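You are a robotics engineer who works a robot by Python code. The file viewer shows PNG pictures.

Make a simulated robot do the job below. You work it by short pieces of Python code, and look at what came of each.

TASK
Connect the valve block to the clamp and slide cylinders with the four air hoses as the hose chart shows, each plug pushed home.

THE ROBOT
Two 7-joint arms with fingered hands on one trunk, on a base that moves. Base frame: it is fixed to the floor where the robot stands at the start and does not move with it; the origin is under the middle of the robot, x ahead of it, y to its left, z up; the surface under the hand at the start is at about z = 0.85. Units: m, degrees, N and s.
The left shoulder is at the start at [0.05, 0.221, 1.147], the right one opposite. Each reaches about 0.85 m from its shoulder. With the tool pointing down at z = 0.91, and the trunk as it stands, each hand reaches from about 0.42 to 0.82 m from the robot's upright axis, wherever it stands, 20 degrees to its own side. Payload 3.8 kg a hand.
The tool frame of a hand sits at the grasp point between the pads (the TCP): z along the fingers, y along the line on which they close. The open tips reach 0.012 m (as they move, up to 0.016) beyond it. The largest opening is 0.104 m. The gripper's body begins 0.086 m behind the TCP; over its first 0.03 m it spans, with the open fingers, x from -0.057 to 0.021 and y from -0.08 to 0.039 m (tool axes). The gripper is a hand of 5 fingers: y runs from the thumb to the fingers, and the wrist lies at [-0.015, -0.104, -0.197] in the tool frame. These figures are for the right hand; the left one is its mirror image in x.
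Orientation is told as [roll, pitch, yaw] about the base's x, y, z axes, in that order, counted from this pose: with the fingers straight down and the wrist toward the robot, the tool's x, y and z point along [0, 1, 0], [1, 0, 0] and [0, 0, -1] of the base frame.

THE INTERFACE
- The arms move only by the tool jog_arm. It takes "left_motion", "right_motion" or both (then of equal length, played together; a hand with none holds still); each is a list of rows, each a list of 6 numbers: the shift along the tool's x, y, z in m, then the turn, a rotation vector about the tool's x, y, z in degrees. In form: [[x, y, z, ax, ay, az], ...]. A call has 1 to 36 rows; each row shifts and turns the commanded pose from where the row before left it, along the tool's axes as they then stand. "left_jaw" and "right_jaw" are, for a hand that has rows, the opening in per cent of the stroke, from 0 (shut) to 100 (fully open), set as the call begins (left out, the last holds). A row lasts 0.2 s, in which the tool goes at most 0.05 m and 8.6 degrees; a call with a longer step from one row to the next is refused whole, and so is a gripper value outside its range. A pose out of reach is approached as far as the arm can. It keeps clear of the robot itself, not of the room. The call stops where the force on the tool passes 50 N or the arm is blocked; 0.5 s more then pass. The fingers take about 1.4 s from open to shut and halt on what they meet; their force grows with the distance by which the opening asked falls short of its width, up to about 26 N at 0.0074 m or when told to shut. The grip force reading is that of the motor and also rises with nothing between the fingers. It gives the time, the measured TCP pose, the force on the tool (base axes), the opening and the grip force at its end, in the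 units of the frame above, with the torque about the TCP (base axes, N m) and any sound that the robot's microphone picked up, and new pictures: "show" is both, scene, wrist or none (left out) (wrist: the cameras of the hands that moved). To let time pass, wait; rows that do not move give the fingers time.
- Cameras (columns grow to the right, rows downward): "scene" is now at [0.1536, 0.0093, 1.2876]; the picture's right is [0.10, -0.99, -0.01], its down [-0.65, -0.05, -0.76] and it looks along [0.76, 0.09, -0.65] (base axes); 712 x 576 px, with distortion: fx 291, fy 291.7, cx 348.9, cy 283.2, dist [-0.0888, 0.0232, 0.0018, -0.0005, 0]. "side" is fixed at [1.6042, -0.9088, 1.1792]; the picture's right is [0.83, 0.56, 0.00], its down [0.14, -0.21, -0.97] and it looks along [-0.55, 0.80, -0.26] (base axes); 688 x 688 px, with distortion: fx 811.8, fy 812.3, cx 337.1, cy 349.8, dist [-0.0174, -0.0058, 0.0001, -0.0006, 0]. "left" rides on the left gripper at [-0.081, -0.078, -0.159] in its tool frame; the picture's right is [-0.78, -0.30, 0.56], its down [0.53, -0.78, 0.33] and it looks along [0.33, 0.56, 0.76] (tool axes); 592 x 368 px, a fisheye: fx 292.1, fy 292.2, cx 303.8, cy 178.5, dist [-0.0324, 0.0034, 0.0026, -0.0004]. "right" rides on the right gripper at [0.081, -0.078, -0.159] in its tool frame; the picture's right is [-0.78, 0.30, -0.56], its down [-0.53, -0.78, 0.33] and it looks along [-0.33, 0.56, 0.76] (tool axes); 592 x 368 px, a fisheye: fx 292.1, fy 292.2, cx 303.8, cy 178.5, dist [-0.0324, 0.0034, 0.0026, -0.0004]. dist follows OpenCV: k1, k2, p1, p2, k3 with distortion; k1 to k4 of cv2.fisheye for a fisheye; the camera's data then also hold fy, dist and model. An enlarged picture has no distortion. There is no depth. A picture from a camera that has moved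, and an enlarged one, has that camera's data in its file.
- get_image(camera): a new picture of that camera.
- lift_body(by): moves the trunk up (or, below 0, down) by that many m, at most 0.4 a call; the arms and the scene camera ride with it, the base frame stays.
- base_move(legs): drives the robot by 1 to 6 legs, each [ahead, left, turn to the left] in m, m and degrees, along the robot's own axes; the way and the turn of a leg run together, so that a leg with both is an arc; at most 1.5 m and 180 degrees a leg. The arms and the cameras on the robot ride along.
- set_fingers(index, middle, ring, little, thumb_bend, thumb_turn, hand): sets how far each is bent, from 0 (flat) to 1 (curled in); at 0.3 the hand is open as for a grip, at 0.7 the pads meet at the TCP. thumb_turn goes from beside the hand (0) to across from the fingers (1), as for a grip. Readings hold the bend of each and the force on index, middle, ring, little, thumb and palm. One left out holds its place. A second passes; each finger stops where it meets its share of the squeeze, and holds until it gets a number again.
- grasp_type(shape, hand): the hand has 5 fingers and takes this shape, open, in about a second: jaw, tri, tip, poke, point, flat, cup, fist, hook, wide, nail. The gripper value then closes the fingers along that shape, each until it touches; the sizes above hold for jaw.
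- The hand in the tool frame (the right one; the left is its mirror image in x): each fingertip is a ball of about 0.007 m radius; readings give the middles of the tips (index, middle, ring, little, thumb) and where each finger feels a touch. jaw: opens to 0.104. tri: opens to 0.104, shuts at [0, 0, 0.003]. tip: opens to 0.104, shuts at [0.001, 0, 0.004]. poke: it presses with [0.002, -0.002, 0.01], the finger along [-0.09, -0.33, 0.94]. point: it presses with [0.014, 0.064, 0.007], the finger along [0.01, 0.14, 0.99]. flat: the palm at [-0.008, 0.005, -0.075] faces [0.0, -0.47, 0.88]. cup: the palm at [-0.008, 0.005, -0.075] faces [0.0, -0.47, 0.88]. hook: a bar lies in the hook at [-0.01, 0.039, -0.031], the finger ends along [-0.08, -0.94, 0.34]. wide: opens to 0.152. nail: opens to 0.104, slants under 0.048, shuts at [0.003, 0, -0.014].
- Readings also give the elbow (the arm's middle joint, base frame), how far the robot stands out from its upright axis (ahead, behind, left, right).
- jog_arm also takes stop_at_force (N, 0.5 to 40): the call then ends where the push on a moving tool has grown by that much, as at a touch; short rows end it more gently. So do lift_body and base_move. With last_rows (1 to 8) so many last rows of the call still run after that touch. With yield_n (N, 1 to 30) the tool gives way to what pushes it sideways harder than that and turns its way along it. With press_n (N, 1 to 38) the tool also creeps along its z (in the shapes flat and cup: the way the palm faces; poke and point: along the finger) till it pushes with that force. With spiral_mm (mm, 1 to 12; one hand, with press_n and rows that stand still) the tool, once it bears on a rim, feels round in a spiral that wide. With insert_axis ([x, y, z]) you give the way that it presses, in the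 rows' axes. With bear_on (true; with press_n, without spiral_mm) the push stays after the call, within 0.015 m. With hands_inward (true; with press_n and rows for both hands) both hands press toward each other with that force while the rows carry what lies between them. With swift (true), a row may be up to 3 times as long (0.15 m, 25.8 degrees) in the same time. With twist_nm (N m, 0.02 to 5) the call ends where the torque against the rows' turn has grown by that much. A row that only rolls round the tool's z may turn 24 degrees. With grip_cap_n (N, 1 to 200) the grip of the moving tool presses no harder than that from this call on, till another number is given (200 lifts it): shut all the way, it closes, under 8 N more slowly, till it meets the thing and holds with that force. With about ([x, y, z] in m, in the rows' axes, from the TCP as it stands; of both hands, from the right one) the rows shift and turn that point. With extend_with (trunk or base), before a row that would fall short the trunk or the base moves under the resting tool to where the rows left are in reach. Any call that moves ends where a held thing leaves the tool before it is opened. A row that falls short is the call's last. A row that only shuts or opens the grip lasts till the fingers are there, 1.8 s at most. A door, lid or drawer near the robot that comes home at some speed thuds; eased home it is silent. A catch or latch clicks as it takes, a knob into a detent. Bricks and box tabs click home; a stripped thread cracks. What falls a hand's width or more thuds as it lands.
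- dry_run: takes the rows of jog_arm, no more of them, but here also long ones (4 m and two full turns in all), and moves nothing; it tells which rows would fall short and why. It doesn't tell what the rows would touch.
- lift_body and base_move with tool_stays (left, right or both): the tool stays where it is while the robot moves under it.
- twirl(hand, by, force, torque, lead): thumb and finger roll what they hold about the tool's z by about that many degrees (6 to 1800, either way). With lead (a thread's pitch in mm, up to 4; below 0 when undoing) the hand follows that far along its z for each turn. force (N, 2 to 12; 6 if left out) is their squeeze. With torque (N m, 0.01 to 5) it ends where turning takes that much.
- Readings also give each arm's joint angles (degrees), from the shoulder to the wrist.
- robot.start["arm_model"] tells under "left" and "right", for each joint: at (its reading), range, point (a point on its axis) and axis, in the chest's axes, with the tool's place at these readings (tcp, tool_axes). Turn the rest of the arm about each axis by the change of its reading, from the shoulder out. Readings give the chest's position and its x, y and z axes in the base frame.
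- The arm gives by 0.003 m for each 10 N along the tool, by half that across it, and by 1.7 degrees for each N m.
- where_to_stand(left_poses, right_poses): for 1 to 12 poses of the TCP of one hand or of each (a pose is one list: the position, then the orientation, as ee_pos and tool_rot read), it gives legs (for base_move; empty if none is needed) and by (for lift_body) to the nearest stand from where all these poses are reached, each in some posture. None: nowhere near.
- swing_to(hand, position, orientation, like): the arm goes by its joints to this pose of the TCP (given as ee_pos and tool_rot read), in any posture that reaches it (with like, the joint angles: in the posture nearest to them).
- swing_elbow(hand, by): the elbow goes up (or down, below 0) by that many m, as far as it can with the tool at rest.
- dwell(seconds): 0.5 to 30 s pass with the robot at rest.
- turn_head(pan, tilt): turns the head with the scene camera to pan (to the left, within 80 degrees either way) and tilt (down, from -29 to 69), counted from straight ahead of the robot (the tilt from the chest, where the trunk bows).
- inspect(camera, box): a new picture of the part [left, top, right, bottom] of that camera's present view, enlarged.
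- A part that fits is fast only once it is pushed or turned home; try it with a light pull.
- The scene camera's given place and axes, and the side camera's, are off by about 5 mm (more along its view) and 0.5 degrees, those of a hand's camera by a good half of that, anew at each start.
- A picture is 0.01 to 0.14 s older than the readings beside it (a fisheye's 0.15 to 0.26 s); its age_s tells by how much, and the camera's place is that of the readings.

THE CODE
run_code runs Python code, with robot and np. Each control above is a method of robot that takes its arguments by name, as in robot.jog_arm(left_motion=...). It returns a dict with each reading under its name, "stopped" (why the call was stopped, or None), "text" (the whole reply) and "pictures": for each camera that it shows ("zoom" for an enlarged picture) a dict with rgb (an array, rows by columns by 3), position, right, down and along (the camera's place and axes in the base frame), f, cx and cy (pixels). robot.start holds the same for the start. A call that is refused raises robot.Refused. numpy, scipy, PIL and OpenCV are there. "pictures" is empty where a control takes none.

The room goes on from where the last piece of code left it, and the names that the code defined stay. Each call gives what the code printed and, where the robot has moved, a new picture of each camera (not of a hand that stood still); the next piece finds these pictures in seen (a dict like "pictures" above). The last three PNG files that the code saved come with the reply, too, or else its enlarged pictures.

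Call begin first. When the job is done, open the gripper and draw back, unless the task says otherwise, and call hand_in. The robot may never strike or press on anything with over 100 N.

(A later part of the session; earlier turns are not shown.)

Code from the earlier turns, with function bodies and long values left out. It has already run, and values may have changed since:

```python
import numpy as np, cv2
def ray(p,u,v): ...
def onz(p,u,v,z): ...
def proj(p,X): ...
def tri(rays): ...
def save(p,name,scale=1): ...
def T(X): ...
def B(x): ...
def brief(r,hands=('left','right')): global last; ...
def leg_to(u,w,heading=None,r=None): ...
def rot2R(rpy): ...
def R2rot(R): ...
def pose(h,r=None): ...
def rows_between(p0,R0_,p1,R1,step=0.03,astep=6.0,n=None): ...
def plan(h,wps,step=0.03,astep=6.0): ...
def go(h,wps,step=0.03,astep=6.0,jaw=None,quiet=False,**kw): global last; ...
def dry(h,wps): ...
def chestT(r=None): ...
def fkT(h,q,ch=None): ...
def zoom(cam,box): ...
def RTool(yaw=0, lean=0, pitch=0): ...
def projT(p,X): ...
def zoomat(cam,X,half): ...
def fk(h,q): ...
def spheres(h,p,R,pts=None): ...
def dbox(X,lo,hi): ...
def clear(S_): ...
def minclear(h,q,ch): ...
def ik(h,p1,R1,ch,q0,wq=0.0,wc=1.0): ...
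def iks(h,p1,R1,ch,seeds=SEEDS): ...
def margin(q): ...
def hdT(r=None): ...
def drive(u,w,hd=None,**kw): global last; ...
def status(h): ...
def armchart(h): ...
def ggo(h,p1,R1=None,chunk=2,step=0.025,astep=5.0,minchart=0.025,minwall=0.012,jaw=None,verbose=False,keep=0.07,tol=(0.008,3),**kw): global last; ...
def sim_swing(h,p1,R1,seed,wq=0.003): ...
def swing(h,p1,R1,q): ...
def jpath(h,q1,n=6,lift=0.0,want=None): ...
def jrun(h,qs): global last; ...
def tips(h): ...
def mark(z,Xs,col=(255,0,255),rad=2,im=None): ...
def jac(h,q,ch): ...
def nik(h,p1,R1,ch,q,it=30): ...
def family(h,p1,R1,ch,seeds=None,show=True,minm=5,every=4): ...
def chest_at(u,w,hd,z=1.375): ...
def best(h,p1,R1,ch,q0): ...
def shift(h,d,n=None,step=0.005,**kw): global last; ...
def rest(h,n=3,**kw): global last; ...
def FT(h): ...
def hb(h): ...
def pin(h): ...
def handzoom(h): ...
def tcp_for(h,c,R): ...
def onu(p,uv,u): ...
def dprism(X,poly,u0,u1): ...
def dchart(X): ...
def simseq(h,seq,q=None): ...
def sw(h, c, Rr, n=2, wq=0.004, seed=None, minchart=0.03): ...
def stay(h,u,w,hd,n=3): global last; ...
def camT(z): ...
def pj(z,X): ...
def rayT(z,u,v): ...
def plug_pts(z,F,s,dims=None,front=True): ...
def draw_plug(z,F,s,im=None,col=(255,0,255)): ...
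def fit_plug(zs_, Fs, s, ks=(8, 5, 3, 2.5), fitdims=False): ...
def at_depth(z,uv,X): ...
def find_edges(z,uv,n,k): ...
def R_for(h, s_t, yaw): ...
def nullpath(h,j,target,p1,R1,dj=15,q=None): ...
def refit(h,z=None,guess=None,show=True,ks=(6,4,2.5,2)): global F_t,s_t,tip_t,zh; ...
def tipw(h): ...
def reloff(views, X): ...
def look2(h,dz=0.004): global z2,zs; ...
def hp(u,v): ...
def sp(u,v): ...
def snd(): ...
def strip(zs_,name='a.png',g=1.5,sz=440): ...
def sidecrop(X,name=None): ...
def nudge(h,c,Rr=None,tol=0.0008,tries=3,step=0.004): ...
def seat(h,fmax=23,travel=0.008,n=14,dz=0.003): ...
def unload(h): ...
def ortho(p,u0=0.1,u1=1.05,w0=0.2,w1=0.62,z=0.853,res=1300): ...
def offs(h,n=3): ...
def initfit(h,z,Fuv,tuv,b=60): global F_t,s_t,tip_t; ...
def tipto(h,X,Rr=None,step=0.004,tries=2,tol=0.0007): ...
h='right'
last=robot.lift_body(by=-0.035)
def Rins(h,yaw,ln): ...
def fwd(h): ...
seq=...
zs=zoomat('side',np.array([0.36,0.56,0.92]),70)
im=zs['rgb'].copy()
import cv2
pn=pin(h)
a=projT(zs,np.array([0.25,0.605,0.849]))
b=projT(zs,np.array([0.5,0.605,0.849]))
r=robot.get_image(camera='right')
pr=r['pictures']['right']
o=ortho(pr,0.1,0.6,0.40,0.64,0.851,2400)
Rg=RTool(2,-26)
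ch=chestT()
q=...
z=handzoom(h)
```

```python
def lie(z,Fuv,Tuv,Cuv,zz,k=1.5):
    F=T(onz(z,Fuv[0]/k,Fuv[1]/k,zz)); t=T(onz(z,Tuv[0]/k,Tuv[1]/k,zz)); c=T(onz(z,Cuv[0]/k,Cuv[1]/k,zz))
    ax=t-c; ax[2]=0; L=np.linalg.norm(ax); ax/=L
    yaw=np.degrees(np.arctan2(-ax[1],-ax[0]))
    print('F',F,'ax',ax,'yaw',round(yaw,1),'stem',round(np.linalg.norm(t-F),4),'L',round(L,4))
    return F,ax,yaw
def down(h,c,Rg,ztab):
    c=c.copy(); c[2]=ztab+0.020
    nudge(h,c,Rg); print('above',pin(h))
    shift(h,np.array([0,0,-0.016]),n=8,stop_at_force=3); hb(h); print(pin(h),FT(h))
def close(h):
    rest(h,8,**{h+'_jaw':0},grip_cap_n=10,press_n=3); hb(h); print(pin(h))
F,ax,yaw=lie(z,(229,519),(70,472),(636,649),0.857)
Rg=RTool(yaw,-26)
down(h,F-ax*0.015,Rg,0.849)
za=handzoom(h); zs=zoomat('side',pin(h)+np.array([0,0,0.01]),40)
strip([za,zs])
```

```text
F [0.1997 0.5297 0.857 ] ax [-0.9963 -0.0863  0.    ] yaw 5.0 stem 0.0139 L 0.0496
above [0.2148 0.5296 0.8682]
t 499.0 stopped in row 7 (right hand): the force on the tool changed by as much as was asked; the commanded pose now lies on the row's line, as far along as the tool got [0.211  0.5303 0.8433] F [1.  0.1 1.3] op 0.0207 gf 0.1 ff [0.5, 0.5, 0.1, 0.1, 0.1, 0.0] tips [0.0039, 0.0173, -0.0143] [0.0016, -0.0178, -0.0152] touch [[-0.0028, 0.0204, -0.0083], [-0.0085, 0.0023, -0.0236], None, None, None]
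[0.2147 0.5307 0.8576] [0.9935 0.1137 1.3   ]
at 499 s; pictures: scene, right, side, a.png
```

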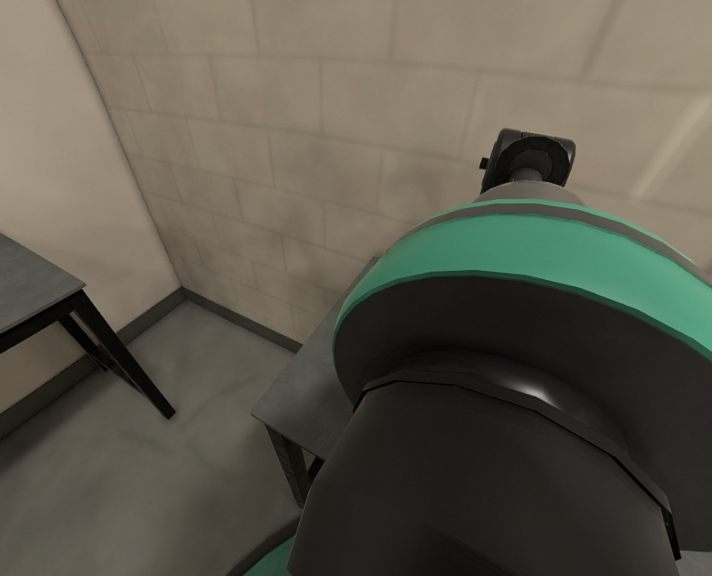

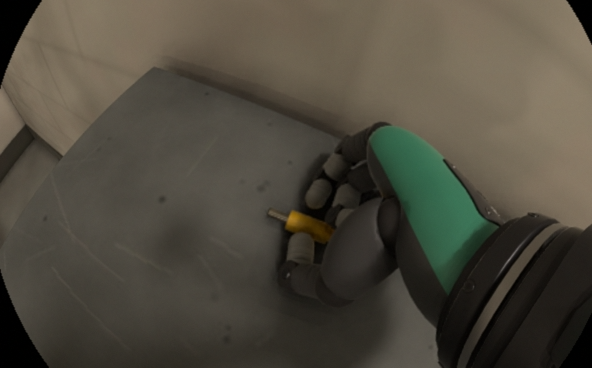

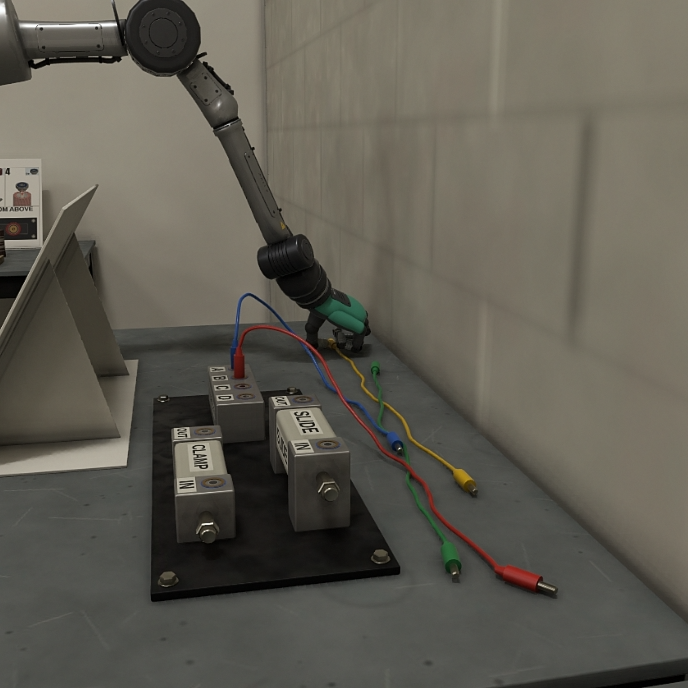

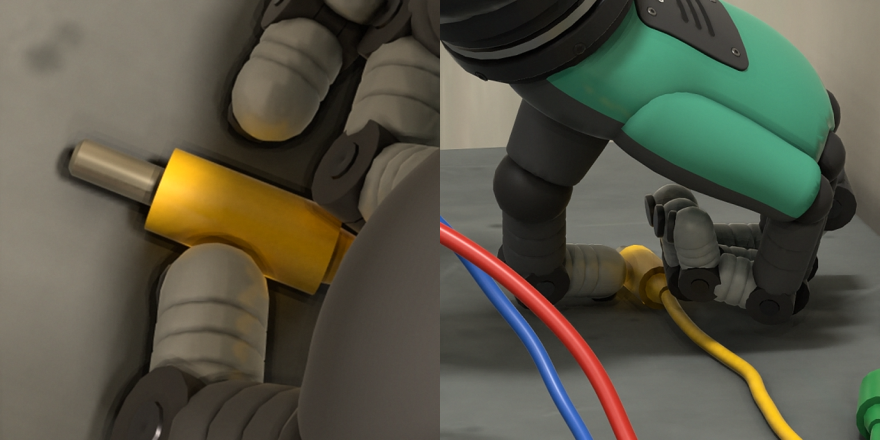

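```python
close(h)
shift(h,np.array([0,0,0.016]),n=4); hb(h)
ggo(h,tcp_for(h,np.array([0.232,0.46,0.875]),RTool(20,-26)),RTool(20,-26),step=0.015); hb(h)
ggo(h,tcp_for(h,np.array([0.262,0.39,0.872]),RTool(35,-26)),RTool(35,-26),step=0.015); hb(h)
za=handzoom(h); zs=zoomat('side',np.array([0.4,0.5,0.86]),90)
strip([za,zs],sz=600)
```

```text
t 501.9 None [0.2095 0.5298 0.843 ] F [1.3 0.4 4.5] op 0.0074 gf 9.7 ff [10.9, 0.0, 0.0, 0.0, 9.5, 0.0] tips [0.0042, 0.0091, -0.0145] [0.003, -0.0125, -0.0158] touch [[0.0029, 0.0062, -0.0118], None, None, None, [0.0019, -0.0081, -0.0151]]
[0.2132 0.5303 0.8573]
t 503.1 None [0.2105 0.5296 0.8582] F [ 0.4 -0.1  1. ] op 0.0084 gf 4.8 ff [3.4, 0.1, 0.0, 0.1, 3.5, 0.1] tips [0.0042, 0.0091, -0.0145] [0.0021, -0.0152, -0.0155] touch [[0.0024, 0.0044, -0.013], None, None, None, [0.0014, -0.0084, -0.0138]]
t 505.4 stopped None
  right T [0.2294 0.4592 0.8624] rot [25.8, 0.0, 66.6] F [-0.1, -0.1, 0.1] op 0.0083 gf 5.2 q [-20.9, 108.4, -75.2, 91.0, 112.8, 42.6, 65.3] elbT [0.3151 0.2738 1.3362]
  base T [ 0.3325 -0.2384] 133.0 chest [ 0.3556 -0.2359  1.2814] trunk [-0.351, 0.105]
  err 0.0020 m 0.2 deg swings 0 worst {'chart': 0.123, 'wall': 0.057, 'table': 0.022, 'valve': 0.128, 'slide': 0.297, 'clamp': 0.315, 'card': 0.794}
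t 505.4 None [0.2294 0.4592 0.8624] F [-0.  -0.1  0.1] op 0.0083 gf 5.2 ff [3.3, 0.0, 0.1, 0.1, 3.6, 0.0] tips [0.0042, 0.0091, -0.0145] [0.0021, -0.0152, -0.0155] touch [[0.0028, 0.0039, -0.0134], None, None, None, [0.0015, -0.0084, -0.014]]
t 507.9 stopped None
  right T [0.2587 0.3876 0.856 ] rot [25.6, -0.2, 81.9] F [0.0, -0.4, 0.1] op 0.0059 gf 5.0 q [-22.8, 108.0, -80.3, 97.3, 103.8, 55.4, 57.0] elbT [0.3202 0.2737 1.3335]
  base T [ 0.3326 -0.2383] 133.0 chest [ 0.3555 -0.2357  1.2814] trunk [-0.351, 0.105]
  err 0.0017 m 0.5 deg swings 0 worst {'chart': 0.103, 'wall': 0.107, 'table': 0.018, 'valve': 0.094, 'slide': 0.255, 'clamp': 0.268, 'card': 0.752}
t 507.9 None [0.2587 0.3876 0.856 ] F [ 0.3 -0.3  0.1] op 0.0059 gf 5.0 ff [5.0, 0.1, 0.0, 0.0, 5.1, 0.0] tips [0.0027, 0.0089, -0.0124] [0.0013, -0.0137, -0.0161] touch [[0.003, 0.0033, -0.012], None, None, None, [0.0018, -0.0083, -0.0137]]
at 508 s; pictures: scene, right, side, a.png
```

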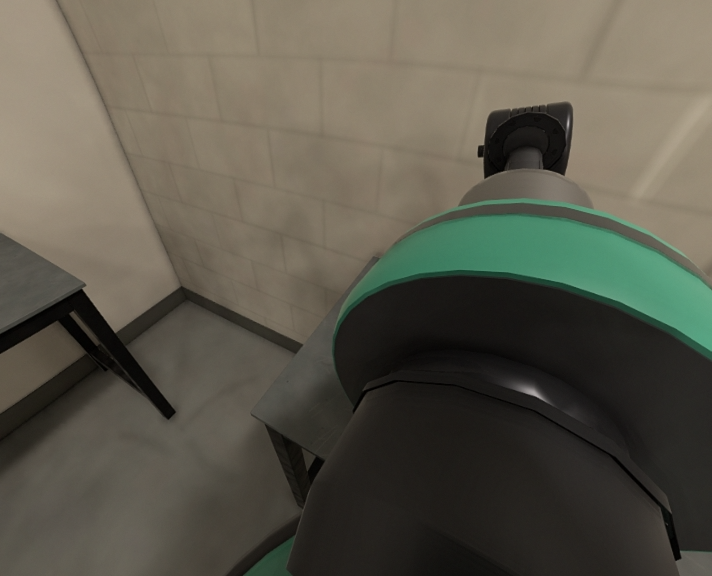

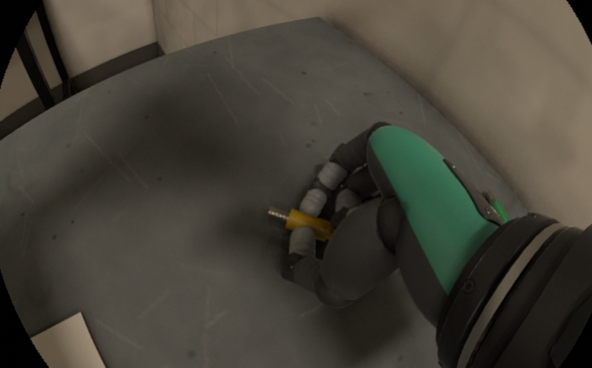

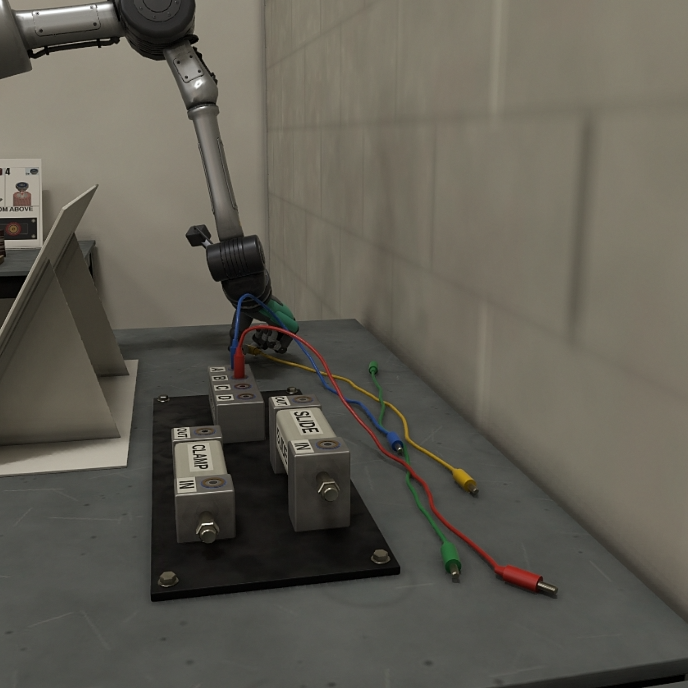

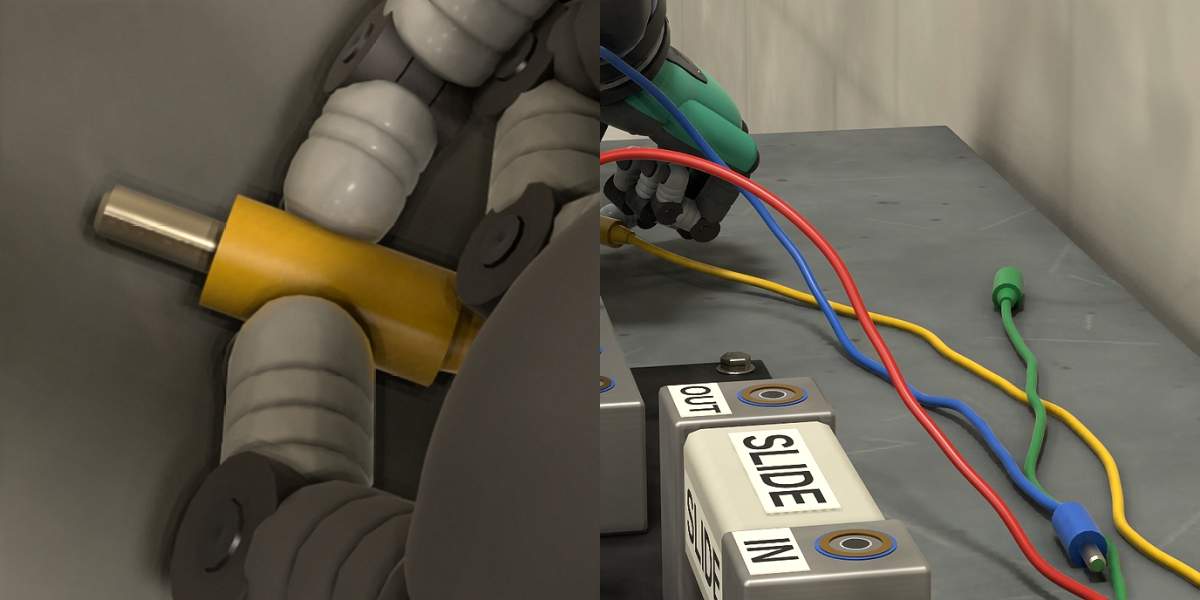

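```python
Ry=RTool(38,-26)
ggo(h,tcp_for(h,np.array([0.272,0.372,0.91]),Ry),Ry,step=0.015); hb(h)
ggo(h,tcp_for(h,np.array([0.272,0.36,0.868]),Ry),Ry,step=0.012); hb(h)
shift(h,np.array([0,0,-0.014]),n=7,stop_at_force=2); hb(h); print(pin(h))
rest(h,5,right_jaw=22)
shift(h,np.array([0,0,0.03]),n=4); hb(h)
za=handzoom(h); zs=zoomat('side',np.array([0.4,0.5,0.86]),90)
strip([za,zs],sz=600)
```

```text
t 509.4 stopped None
  right T [0.2681 0.3701 0.8966] rot [26.0, 0.2, 84.3] F [0.8, 0.8, -0.1] op 0.0059 gf 4.4 q [-23.4, 115.1, -84.1, 104.5, 101.3, 60.4, 57.8] elbT [0.3053 0.266  1.3663]
  base T [ 0.3326 -0.2385] 133.0 chest [ 0.3554 -0.2361  1.2814] trunk [-0.351, 0.105]
  err 0.0014 m 0.4 deg swings 0 worst {'chart': 0.096, 'wall': 0.155, 'table': 0.045, 'valve': 0.108, 'slide': 0.26, 'clamp': 0.274, 'card': 0.742}
t 509.4 None [0.2681 0.3701 0.8966] F [ 0.   1.1 -0.1] op 0.0059 gf 4.4 ff [4.8, 0.0, 0.0, 0.0, 5.1, 0.0] tips [0.0027, 0.0089, -0.0124] [0.0013, -0.0137, -0.0161] touch [[0.003, 0.0036, -0.0116], None, None, None, [0.0018, -0.0077, -0.0139]]
t 511.1 stopped None
  right T [0.2684 0.3567 0.8522] rot [26.1, -0.3, 84.7] F [-0.4, 0.1, -0.1] op 0.0059 gf 4.8 q [-22.4, 107.6, -82.3, 101.1, 103.3, 58.8, 52.0] elbT [0.3176 0.2766 1.3336]
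  base T [ 0.3326 -0.2383] 133.0 chest [ 0.3557 -0.2354  1.2814] trunk [-0.351, 0.105]
  err 0.0019 m 0.3 deg swings 0 worst {'chart': 0.088, 'wall': 0.166, 'table': 0.014, 'valve': 0.082, 'slide': 0.244, 'clamp': 0.253, 'card': 0.74}
t 511.1 None [0.2684 0.3567 0.8522] F [-0.4 -0.2 -0.1] op 0.0059 gf 4.8 ff [4.9, 0.0, 0.0, 0.0, 5.0, 0.1] tips [0.0027, 0.0089, -0.0124] [0.0013, -0.0137, -0.0161] touch [[0.0028, 0.004, -0.0128], None, None, None, [0.0019, -0.0077, -0.0145]]
t 512.7 stopped in row 6 (right hand): the force on the tool changed by as much as was asked; the commanded pose now lies on the row's line, as far along as the tool got [0.2684 0.3589 0.8453] F [-0.5  0.2 -0.4] op 0.0068 gf 5.5 ff [6.7, 0.0, 0.0, 0.0, 6.9, 0.1] tips [0.0041, 0.0092, -0.0128] [0.0013, -0.0137, -0.0161] touch [[0.0029, 0.0032, -0.0136], None, None, None, [0.0023, -0.0085, -0.0136]]
[0.2713 0.3611 0.8597]
t 516.0 None [0.2695 0.3575 0.8761] F [0.  0.  0.2] op 0.0225 gf 0.1 ff [0.0, 0.0, 0.0, 0.0, 0.0, 0.1] tips [0.0015, 0.0191, -0.0136] [0.0018, -0.0189, -0.0148] touch None
at 516 s; pictures: scene, right, side, a.png
```

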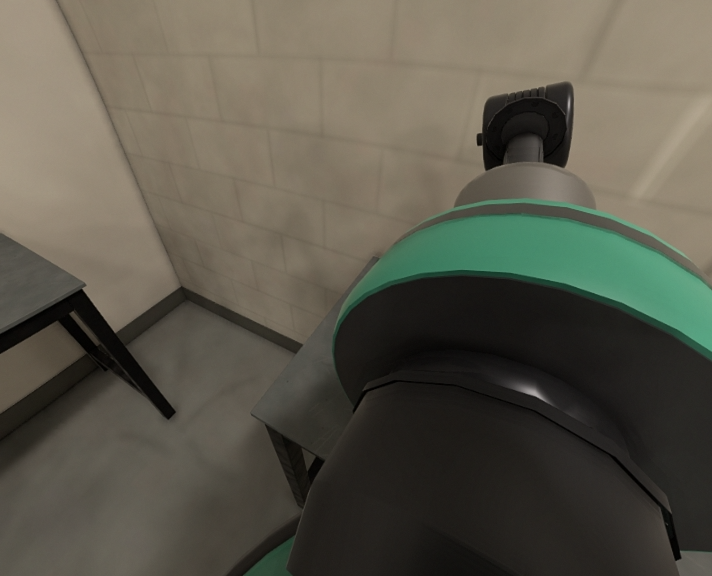

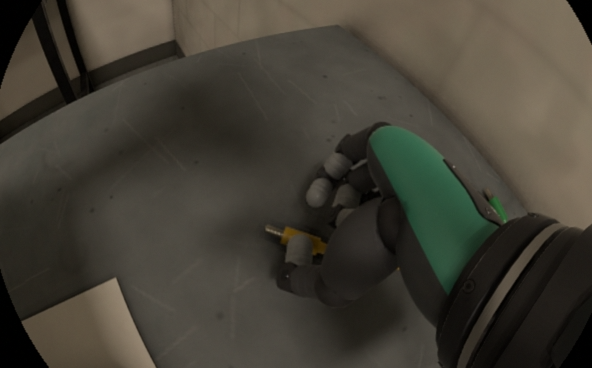

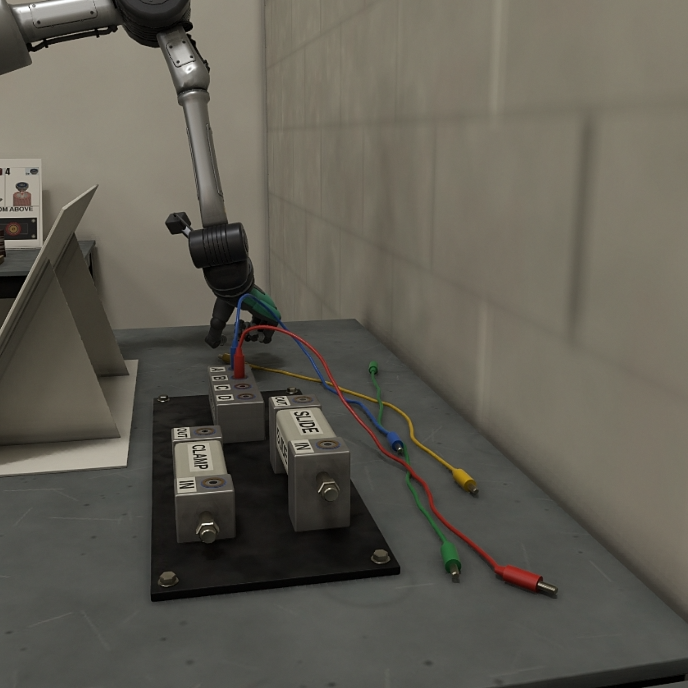

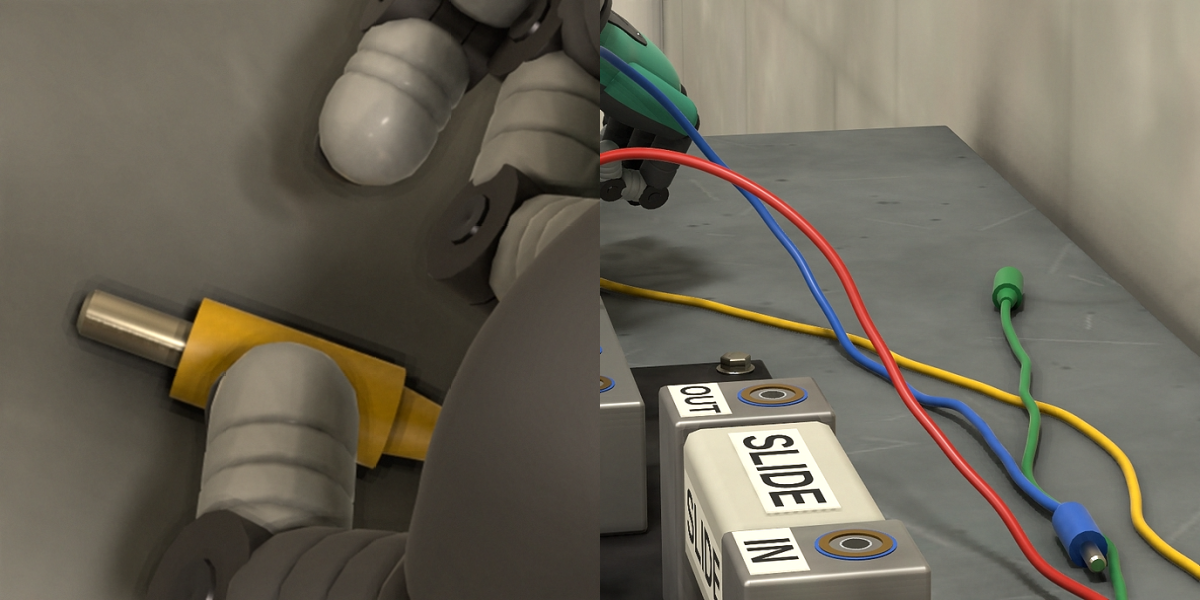

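```python
ggo(h,tcp_for(h,np.array([0.275,0.42,0.93]),RTool(30,-15)),RTool(30,-15),step=0.02)
last=robot.grasp_type(shape='point',hand='right'); hb(h); print(last['right_fingertips'])
PIN=np.array(last['right_fingertips'][0])
Rp=RTool(15,-4)
q=np.array(last['right_joint angles']); ch=chestT()
for c,R in [((0.33,0.56,0.92),Rp),((0.362,0.583,0.89),Rp),((0.362,0.583,0.857),Rp),((0.362,0.54,0.857),Rp)]:
    res=ik(h,tcp_for(h,np.array(c),R),R,ch,q,0.004,0.0); q=res[0]
    print(c,np.round(q),np.round(res[1:],4),minclear(h,q,ch))
sw(h,np.array([0.335,0.565,0.91]),Rp,2); hb(h); print(pin(h))
r=robot.get_image(camera='right'); pr=r['pictures']['right']; save(pr['rgb'],'r.png',2)
zs=zoomat('side',np.array([0.36,0.56,0.89]),60); save(zs['rgb'],'s.png',1.2)
```

```text
t 517.7 stopped None
  right T [0.2751 0.4205 0.9148] rot [15.4, 0.4, 76.4] F [1.1, -0.5, -0.1] op 0.0225 gf 0.1 q [-22.5, 122.1, -82.7, 106.3, 110.4, 47.7, 56.1] elbT [0.2881 0.2535 1.3963]
  base T [ 0.3325 -0.2384] 133.0 chest [ 0.3553 -0.2359  1.2814] trunk [-0.351, 0.105]
  err 0.0013 m 0.6 deg swings 0 worst {'chart': 0.102, 'wall': 0.123, 'table': 0.06, 'valve': 0.121, 'slide': 0.274, 'clamp': 0.289, 'card': 0.752}
t 519.3 None [0.2751 0.4205 0.9145] F [ 0.9  0.5 -0.3] op 0.0001 gf 0.1 ff [0.1, 0.1, 0.1, 0.0, 0.0, 0.0] tips [0.0141, 0.0659, -0.0014] [0.0189, 0.0348, -0.0281] touch None
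[[0.0141, 0.0659, -0.0014], [-0.0108, -0.0073, -0.0552], [-0.0244, -0.0111, -0.0574], [-0.0373, -0.0102, -0.0626], [0.0189, 0.0348, -0.0281]]
(0.33, 0.56, 0.92) [-25. 119. -86.  96. 118.  37.  61.] [0.0001 0.0027] {'chart': 0.151, 'wall': 0.061, 'table': 0.091, 'valve': 0.138, 'slide': 0.275, 'clamp': 0.309, 'card': 0.737}
(0.362, 0.583, 0.89) [-26. 109. -88.  85. 114.  38.  65.] [0.0002 0.002 ] {'chart': 0.141, 'wall': 0.038, 'table': 0.061, 'valve': 0.125, 'slide': 0.237, 'clamp': 0.275, 'card': 0.705}
(0.362, 0.583, 0.857) [-25. 104. -86.  80. 116.  36.  62.] [0.0001 0.0006] {'chart': 0.127, 'wall': 0.038, 'table': 0.028, 'valve': 0.105, 'slide': 0.222, 'clamp': 0.257, 'card': 0.705}
(0.362, 0.54, 0.857) [-26. 107. -86.  92. 125.  41.  52.] [0.0003 0.0026] {'chart': 0.121, 'wall': 0.081, 'table': 0.028, 'valve': 0.074, 'slide': 0.221, 'clamp': 0.244, 'card': 0.705}
  t 520.2 None [-23.4, 119.8, -85.5, 100.8, 114.1, 43.2, 58.5] dq 1 0.137 0.089
  t 521.1 None [-24.4, 116.4, -86.9, 93.4, 116.8, 36.5, 62.0] dq 1 0.153 0.055
t 521.1 stopped None
  right T [0.3655 0.505  0.907 ] rot [4.2, 0.3, 61.6] F [0.7, 0.0, -0.2] op 0.0001 gf 0.0 q [-24.4, 116.4, -86.9, 93.4, 116.8, 36.5, 62.0] elbT [0.2992 0.265  1.3709]
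  base T [ 0.3326 -0.2383] 133.0 chest [ 0.3557 -0.2353  1.2814] trunk [-0.351, 0.105]
t 521.1 None [0.3655 0.505  0.907 ] F [ 0.5  0.5 -0.2] op 0.0001 gf 0.0 ff [0.0, 0.0, 0.1, 0.0, 0.0, 0.0] tips [0.0142, 0.0633, -0.0008] [0.0178, 0.0305, -0.0273] touch None
[0.3349 0.565  0.9091]
at 521 s; pictures: scene, right, side, r.png, s.png
```

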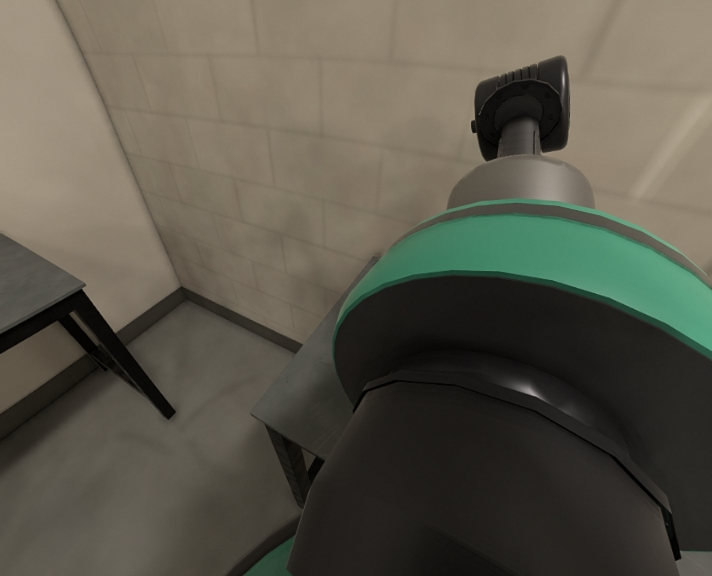

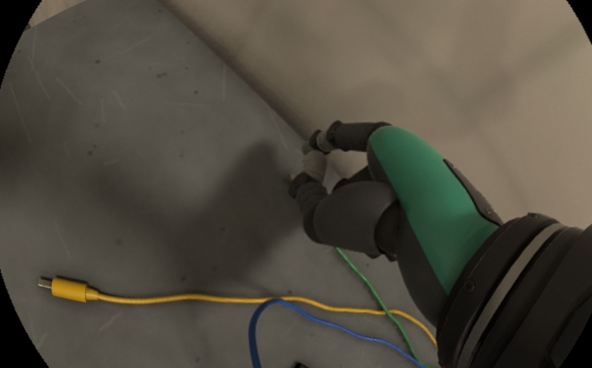

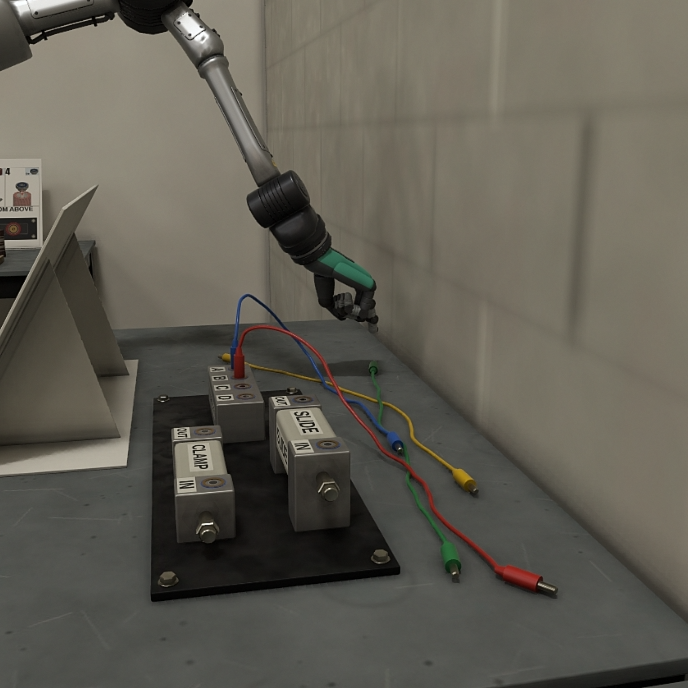

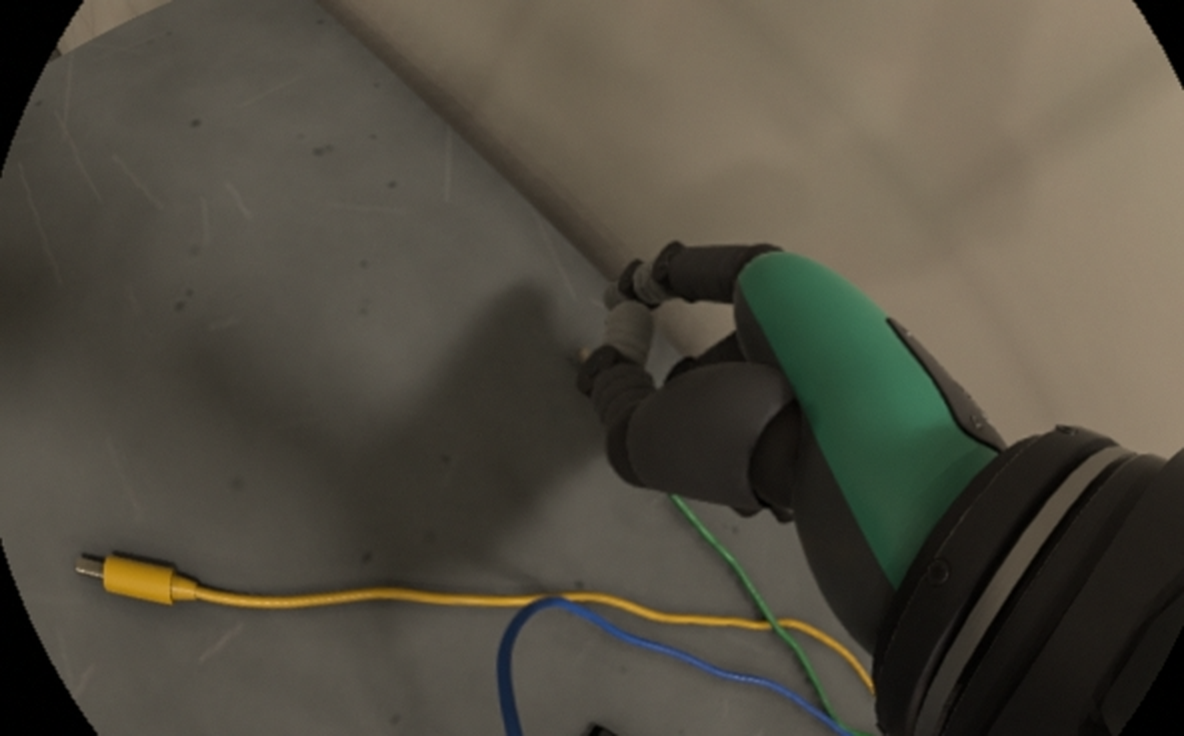

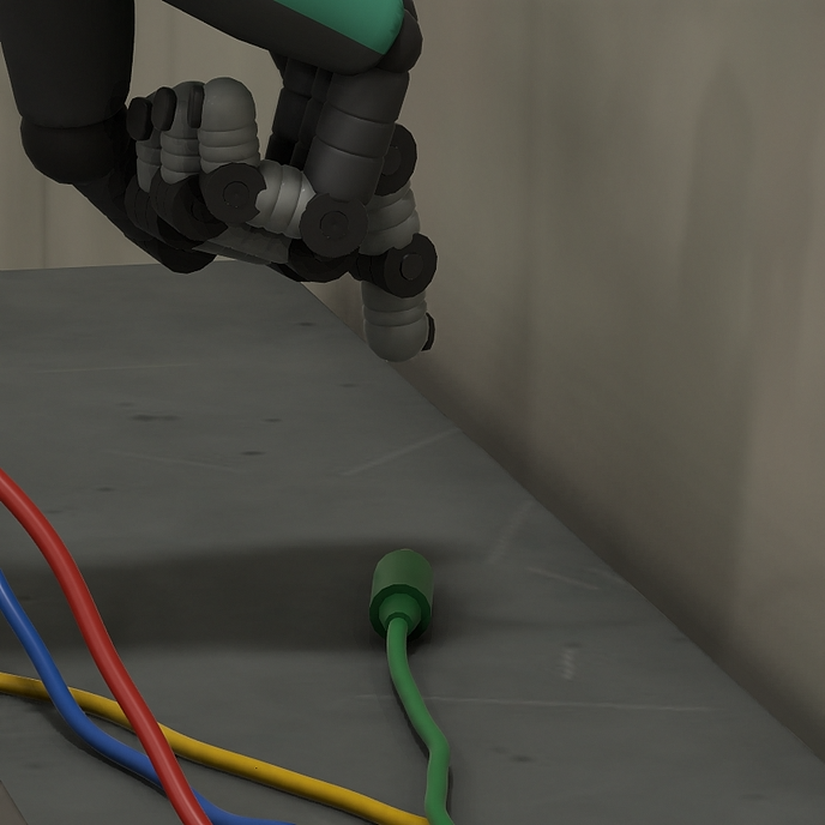

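```python
PIN=np.array(last['right_fingertips'][0])
nudge(h,np.array([0.367,0.581,0.875]),Rp,step=0.01); print(pin(h))
shift(h,np.array([0,0,-0.022]),n=8,stop_at_force=2); hb(h); print(pin(h))
shift(h,np.array([0,0,0.0012]),n=1)
z1=zoomat('side',np.array([0.36,0.55,0.87]),45)
shift(h,np.array([-0.002,-0.036,0.0]),n=9,stop_at_force=4); hb(h); print(pin(h))
z2_=zoomat('side',np.array([0.36,0.55,0.87]),45)
shift(h,np.array([0,0.004,0.0]),n=1)
shift(h,np.array([0,0,0.04]),n=4)
z3=zoomat('side',np.array([0.36,0.55,0.87]),45)
strip([z1,z2_,z3])
```

```text
[0.3669 0.5815 0.8757]
t 526.2 stopped in row 8 (right hand): the force on the tool changed by as much as was asked; the commanded pose now lies on the row's line, as far along as the tool got [0.3978 0.5237 0.8542] F [-0.5 -0.1  1.7] op 0.0001 gf 0.1 ff [1.3, 0.1, 0.1, 0.0, 0.0, 0.0] tips [0.0142, 0.0633, -0.0008] [0.0178, 0.0305, -0.0273] touch [[0.0131, 0.063, 0.007], None, None, None, None]
[0.3678 0.5812 0.8565]
t 529.2 None [0.3943 0.4873 0.8555] F [ 0.1 -0.3  0.8] op 0.0958 gf 0.0 ff [0.5, 0.0, 0.1, 0.1, 0.1, 0.2] tips [0.0124, 0.0626, 0.0006] [0.0178, 0.0305, -0.0273] touch [[0.0132, 0.0619, 0.0051], None, None, None, None]
[0.3642 0.5447 0.8575]
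at 531 s; pictures: scene, right, side, a.png
```

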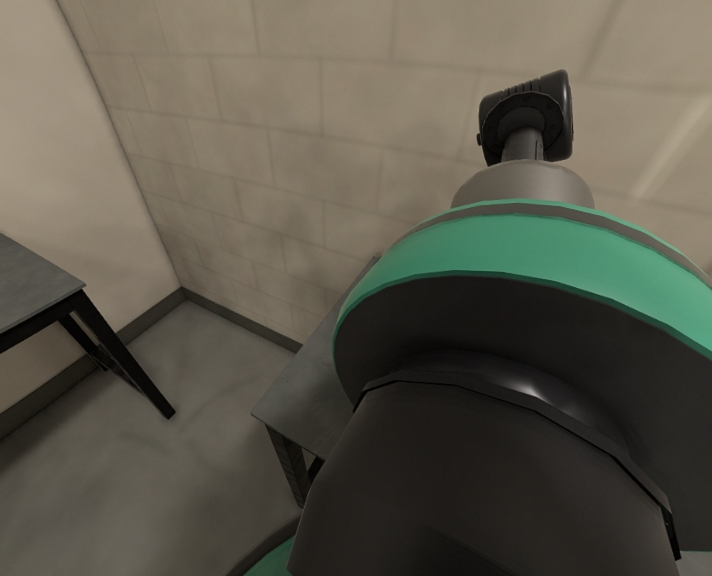

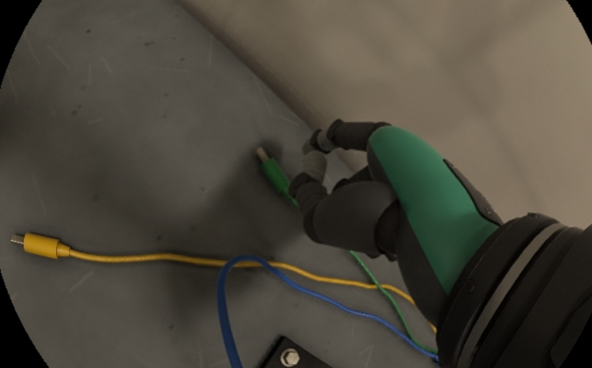

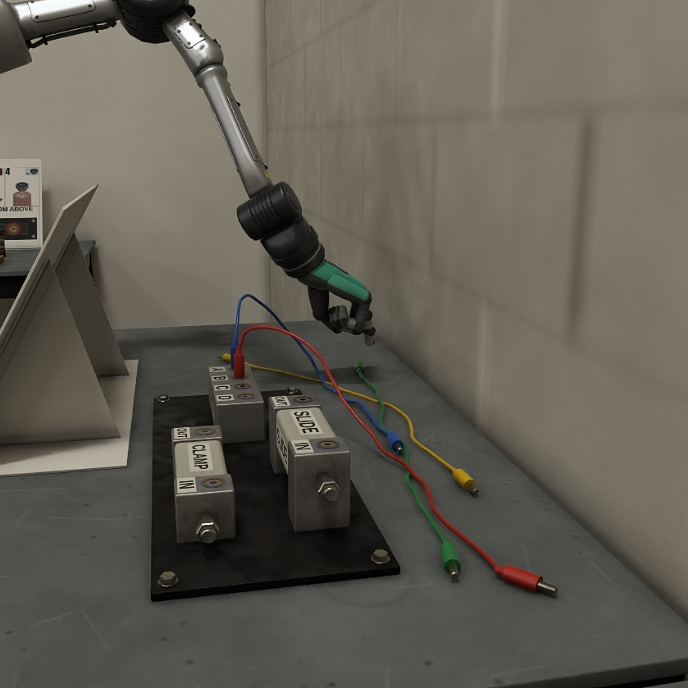

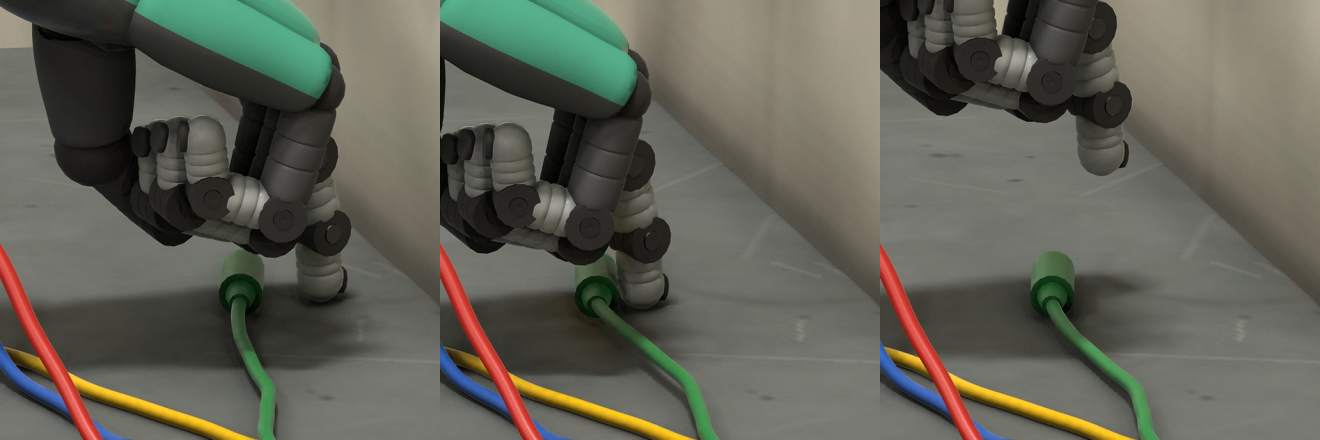

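```python
shift(h,np.array([0,-0.01,0.025]),n=2)
last=robot.grasp_type(shape='nail',hand='right'); print(last['right_fingertips'])
PIN=np.array([0.003,0,-0.0145])
rest(h,6,right_jaw=20); hb(h); print(pin(h),status(h))
Rg=RTool(-12,-26)
sw(h,np.array([0.36,0.53,0.92]),Rg,2)
ggo(h,tcp_for(h,np.array([0.358,0.537,0.885]),Rg),Rg,step=0.015); hb(h); print(pin(h))
z=handzoom(h); save(z['rgb'],'zh.png',1.5)
```

```text
[[-0.0001, 0.058, 0.0027], [-0.009, -0.0057, -0.0476], [-0.0249, -0.0083, -0.0563], [-0.0358, -0.0086, -0.0623], [0.001, -0.0536, 0.0032]]
t 535.9 None [0.3957 0.4814 0.9207] F [ 0.1 -0.6 -0.2] op 0.0217 gf 0.1 ff [0.0, 0.0, 0.0, 0.0, 0.1, 0.1] tips [0.0037, 0.0185, -0.0139] [0.0025, -0.0181, -0.0154] touch None
[0.3938 0.4808 0.9354] {'chart': 0.142, 'wall': 0.08, 'table': 0.093, 'valve': 0.106, 'slide': 0.242, 'clamp': 0.277, 'card': 0.702}
  t 536.8 None [-19.6, 114.8, -92.5, 94.7, 122.7, 40.8, 71.2] dq 0 0.143 0.057
  t 537.7 None [-15.4, 111.3, -92.3, 90.4, 128.2, 38.8, 82.0] dq 1 0.142 0.032
t 537.7 stopped None
  right T [0.3563 0.5328 0.9056] rot [26.4, 0.1, 34.6] F [0.1, -0.1, 0.4] op 0.0217 gf 0.0 q [-15.4, 111.3, -92.3, 90.4, 128.2, 38.8, 82.0] elbT [0.3225 0.2724 1.351 ]
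  base T [ 0.3326 -0.2383] 133.0 chest [ 0.3555 -0.2355  1.2814] trunk [-0.351, 0.105]
t 539.1 stopped None
  right T [0.3535 0.5333 0.8704] rot [25.9, -0.2, 34.6] F [0.4, 0.5, 0.4] op 0.0217 gf 0.1 q [-15.0, 105.3, -90.4, 85.4, 131.3, 37.4, 77.8] elbT [0.3318 0.2774 1.3264]
  base T [ 0.3326 -0.2383] 133.0 chest [ 0.3556 -0.2353  1.2814] trunk [-0.351, 0.105]
  err 0.0045 m 0.2 deg swings 0 worst {'chart': 0.132, 'wall': 0.031, 'table': 0.032, 'valve': 0.098, 'slide': 0.233, 'clamp': 0.26, 'card': 0.722}
t 539.1 None [0.3535 0.5333 0.8704] F [-0.1  0.6  0.4] op 0.0217 gf 0.1 ff [0.0, 0.0, 0.0, 0.0, 0.0, 0.0] tips [0.0037, 0.0185, -0.0139] [0.0025, -0.0181, -0.0154] touch None
[0.3571 0.5325 0.8848]
at 539 s; pictures: scene, right, side, zh.png
```

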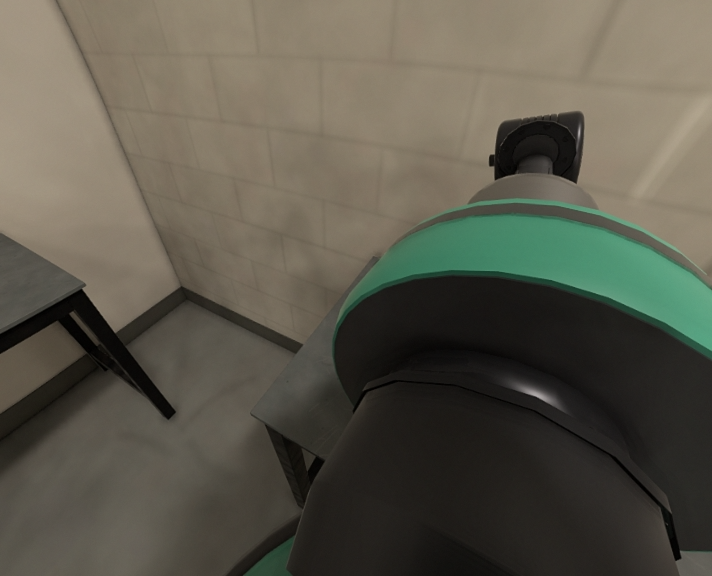

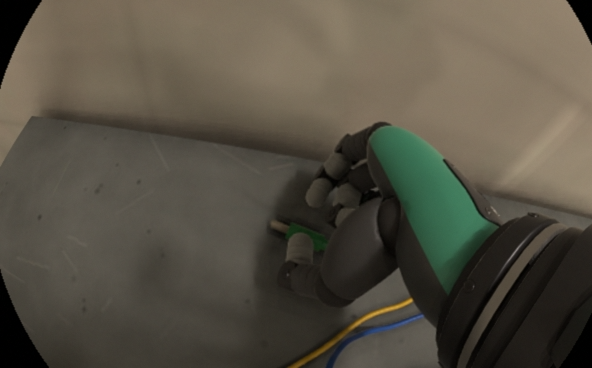

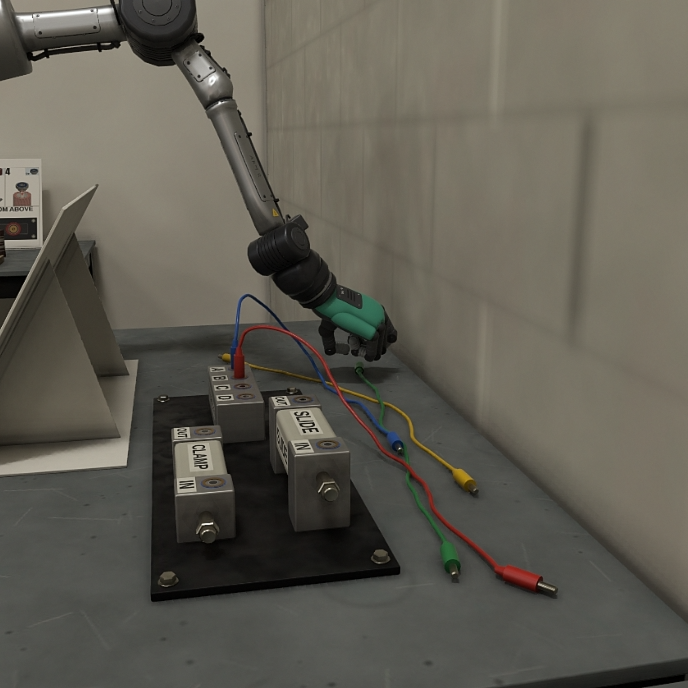

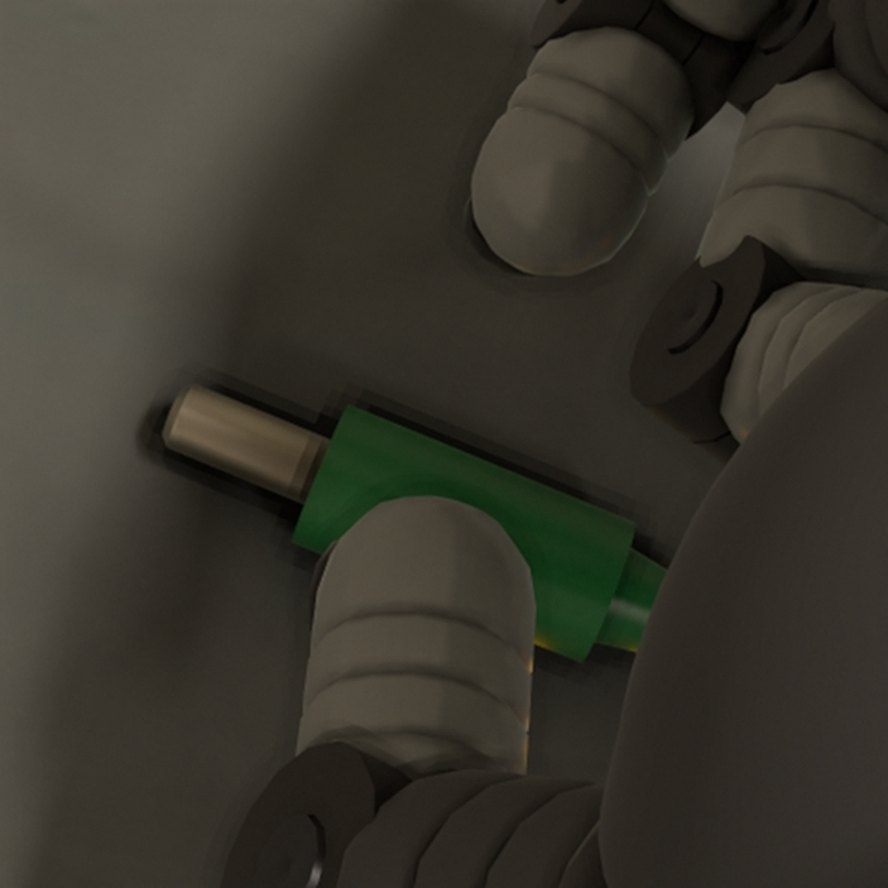

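```python
F,ax,yaw=lie(z,(320,474),(172,414),(608,591),0.8555)
Rg=RTool(yaw,-26)
down(h,F-ax*0.017,Rg,0.849); print(last['right_joint angles'])
za=handzoom(h); zs=zoomat('side',pin(h)+np.array([0,0,0.01]),45)
strip([za,zs])
```

```text
F [0.3478 0.5408 0.8555] ax [-0.9689  0.2473  0.    ] yaw -14.3 stem 0.0135 L 0.0394
above [0.3633 0.5375 0.8692]
t 545.4 stopped in row 8 (right hand): the force on the tool changed by as much as was asked; the commanded pose now lies on the row's line, as far along as the tool got [0.3595 0.5381 0.8436] F [-1.1 -0.5  1.5] op 0.0222 gf 0.1 ff [0.0, 0.1, 0.0, 0.0, 1.0, 0.1] tips [0.0037, 0.0185, -0.0139] [0.0018, -0.0185, -0.0151] touch [None, None, None, None, [-0.0019, -0.0212, -0.0068]]
[0.3631 0.5372 0.8579] [-1.0741 -0.4652  1.5   ]
[-14.6, 100.4, -89.7, 81.0, 134.4, 36.3, 76.4]
at 545 s; pictures: scene, right, side, a.png
```

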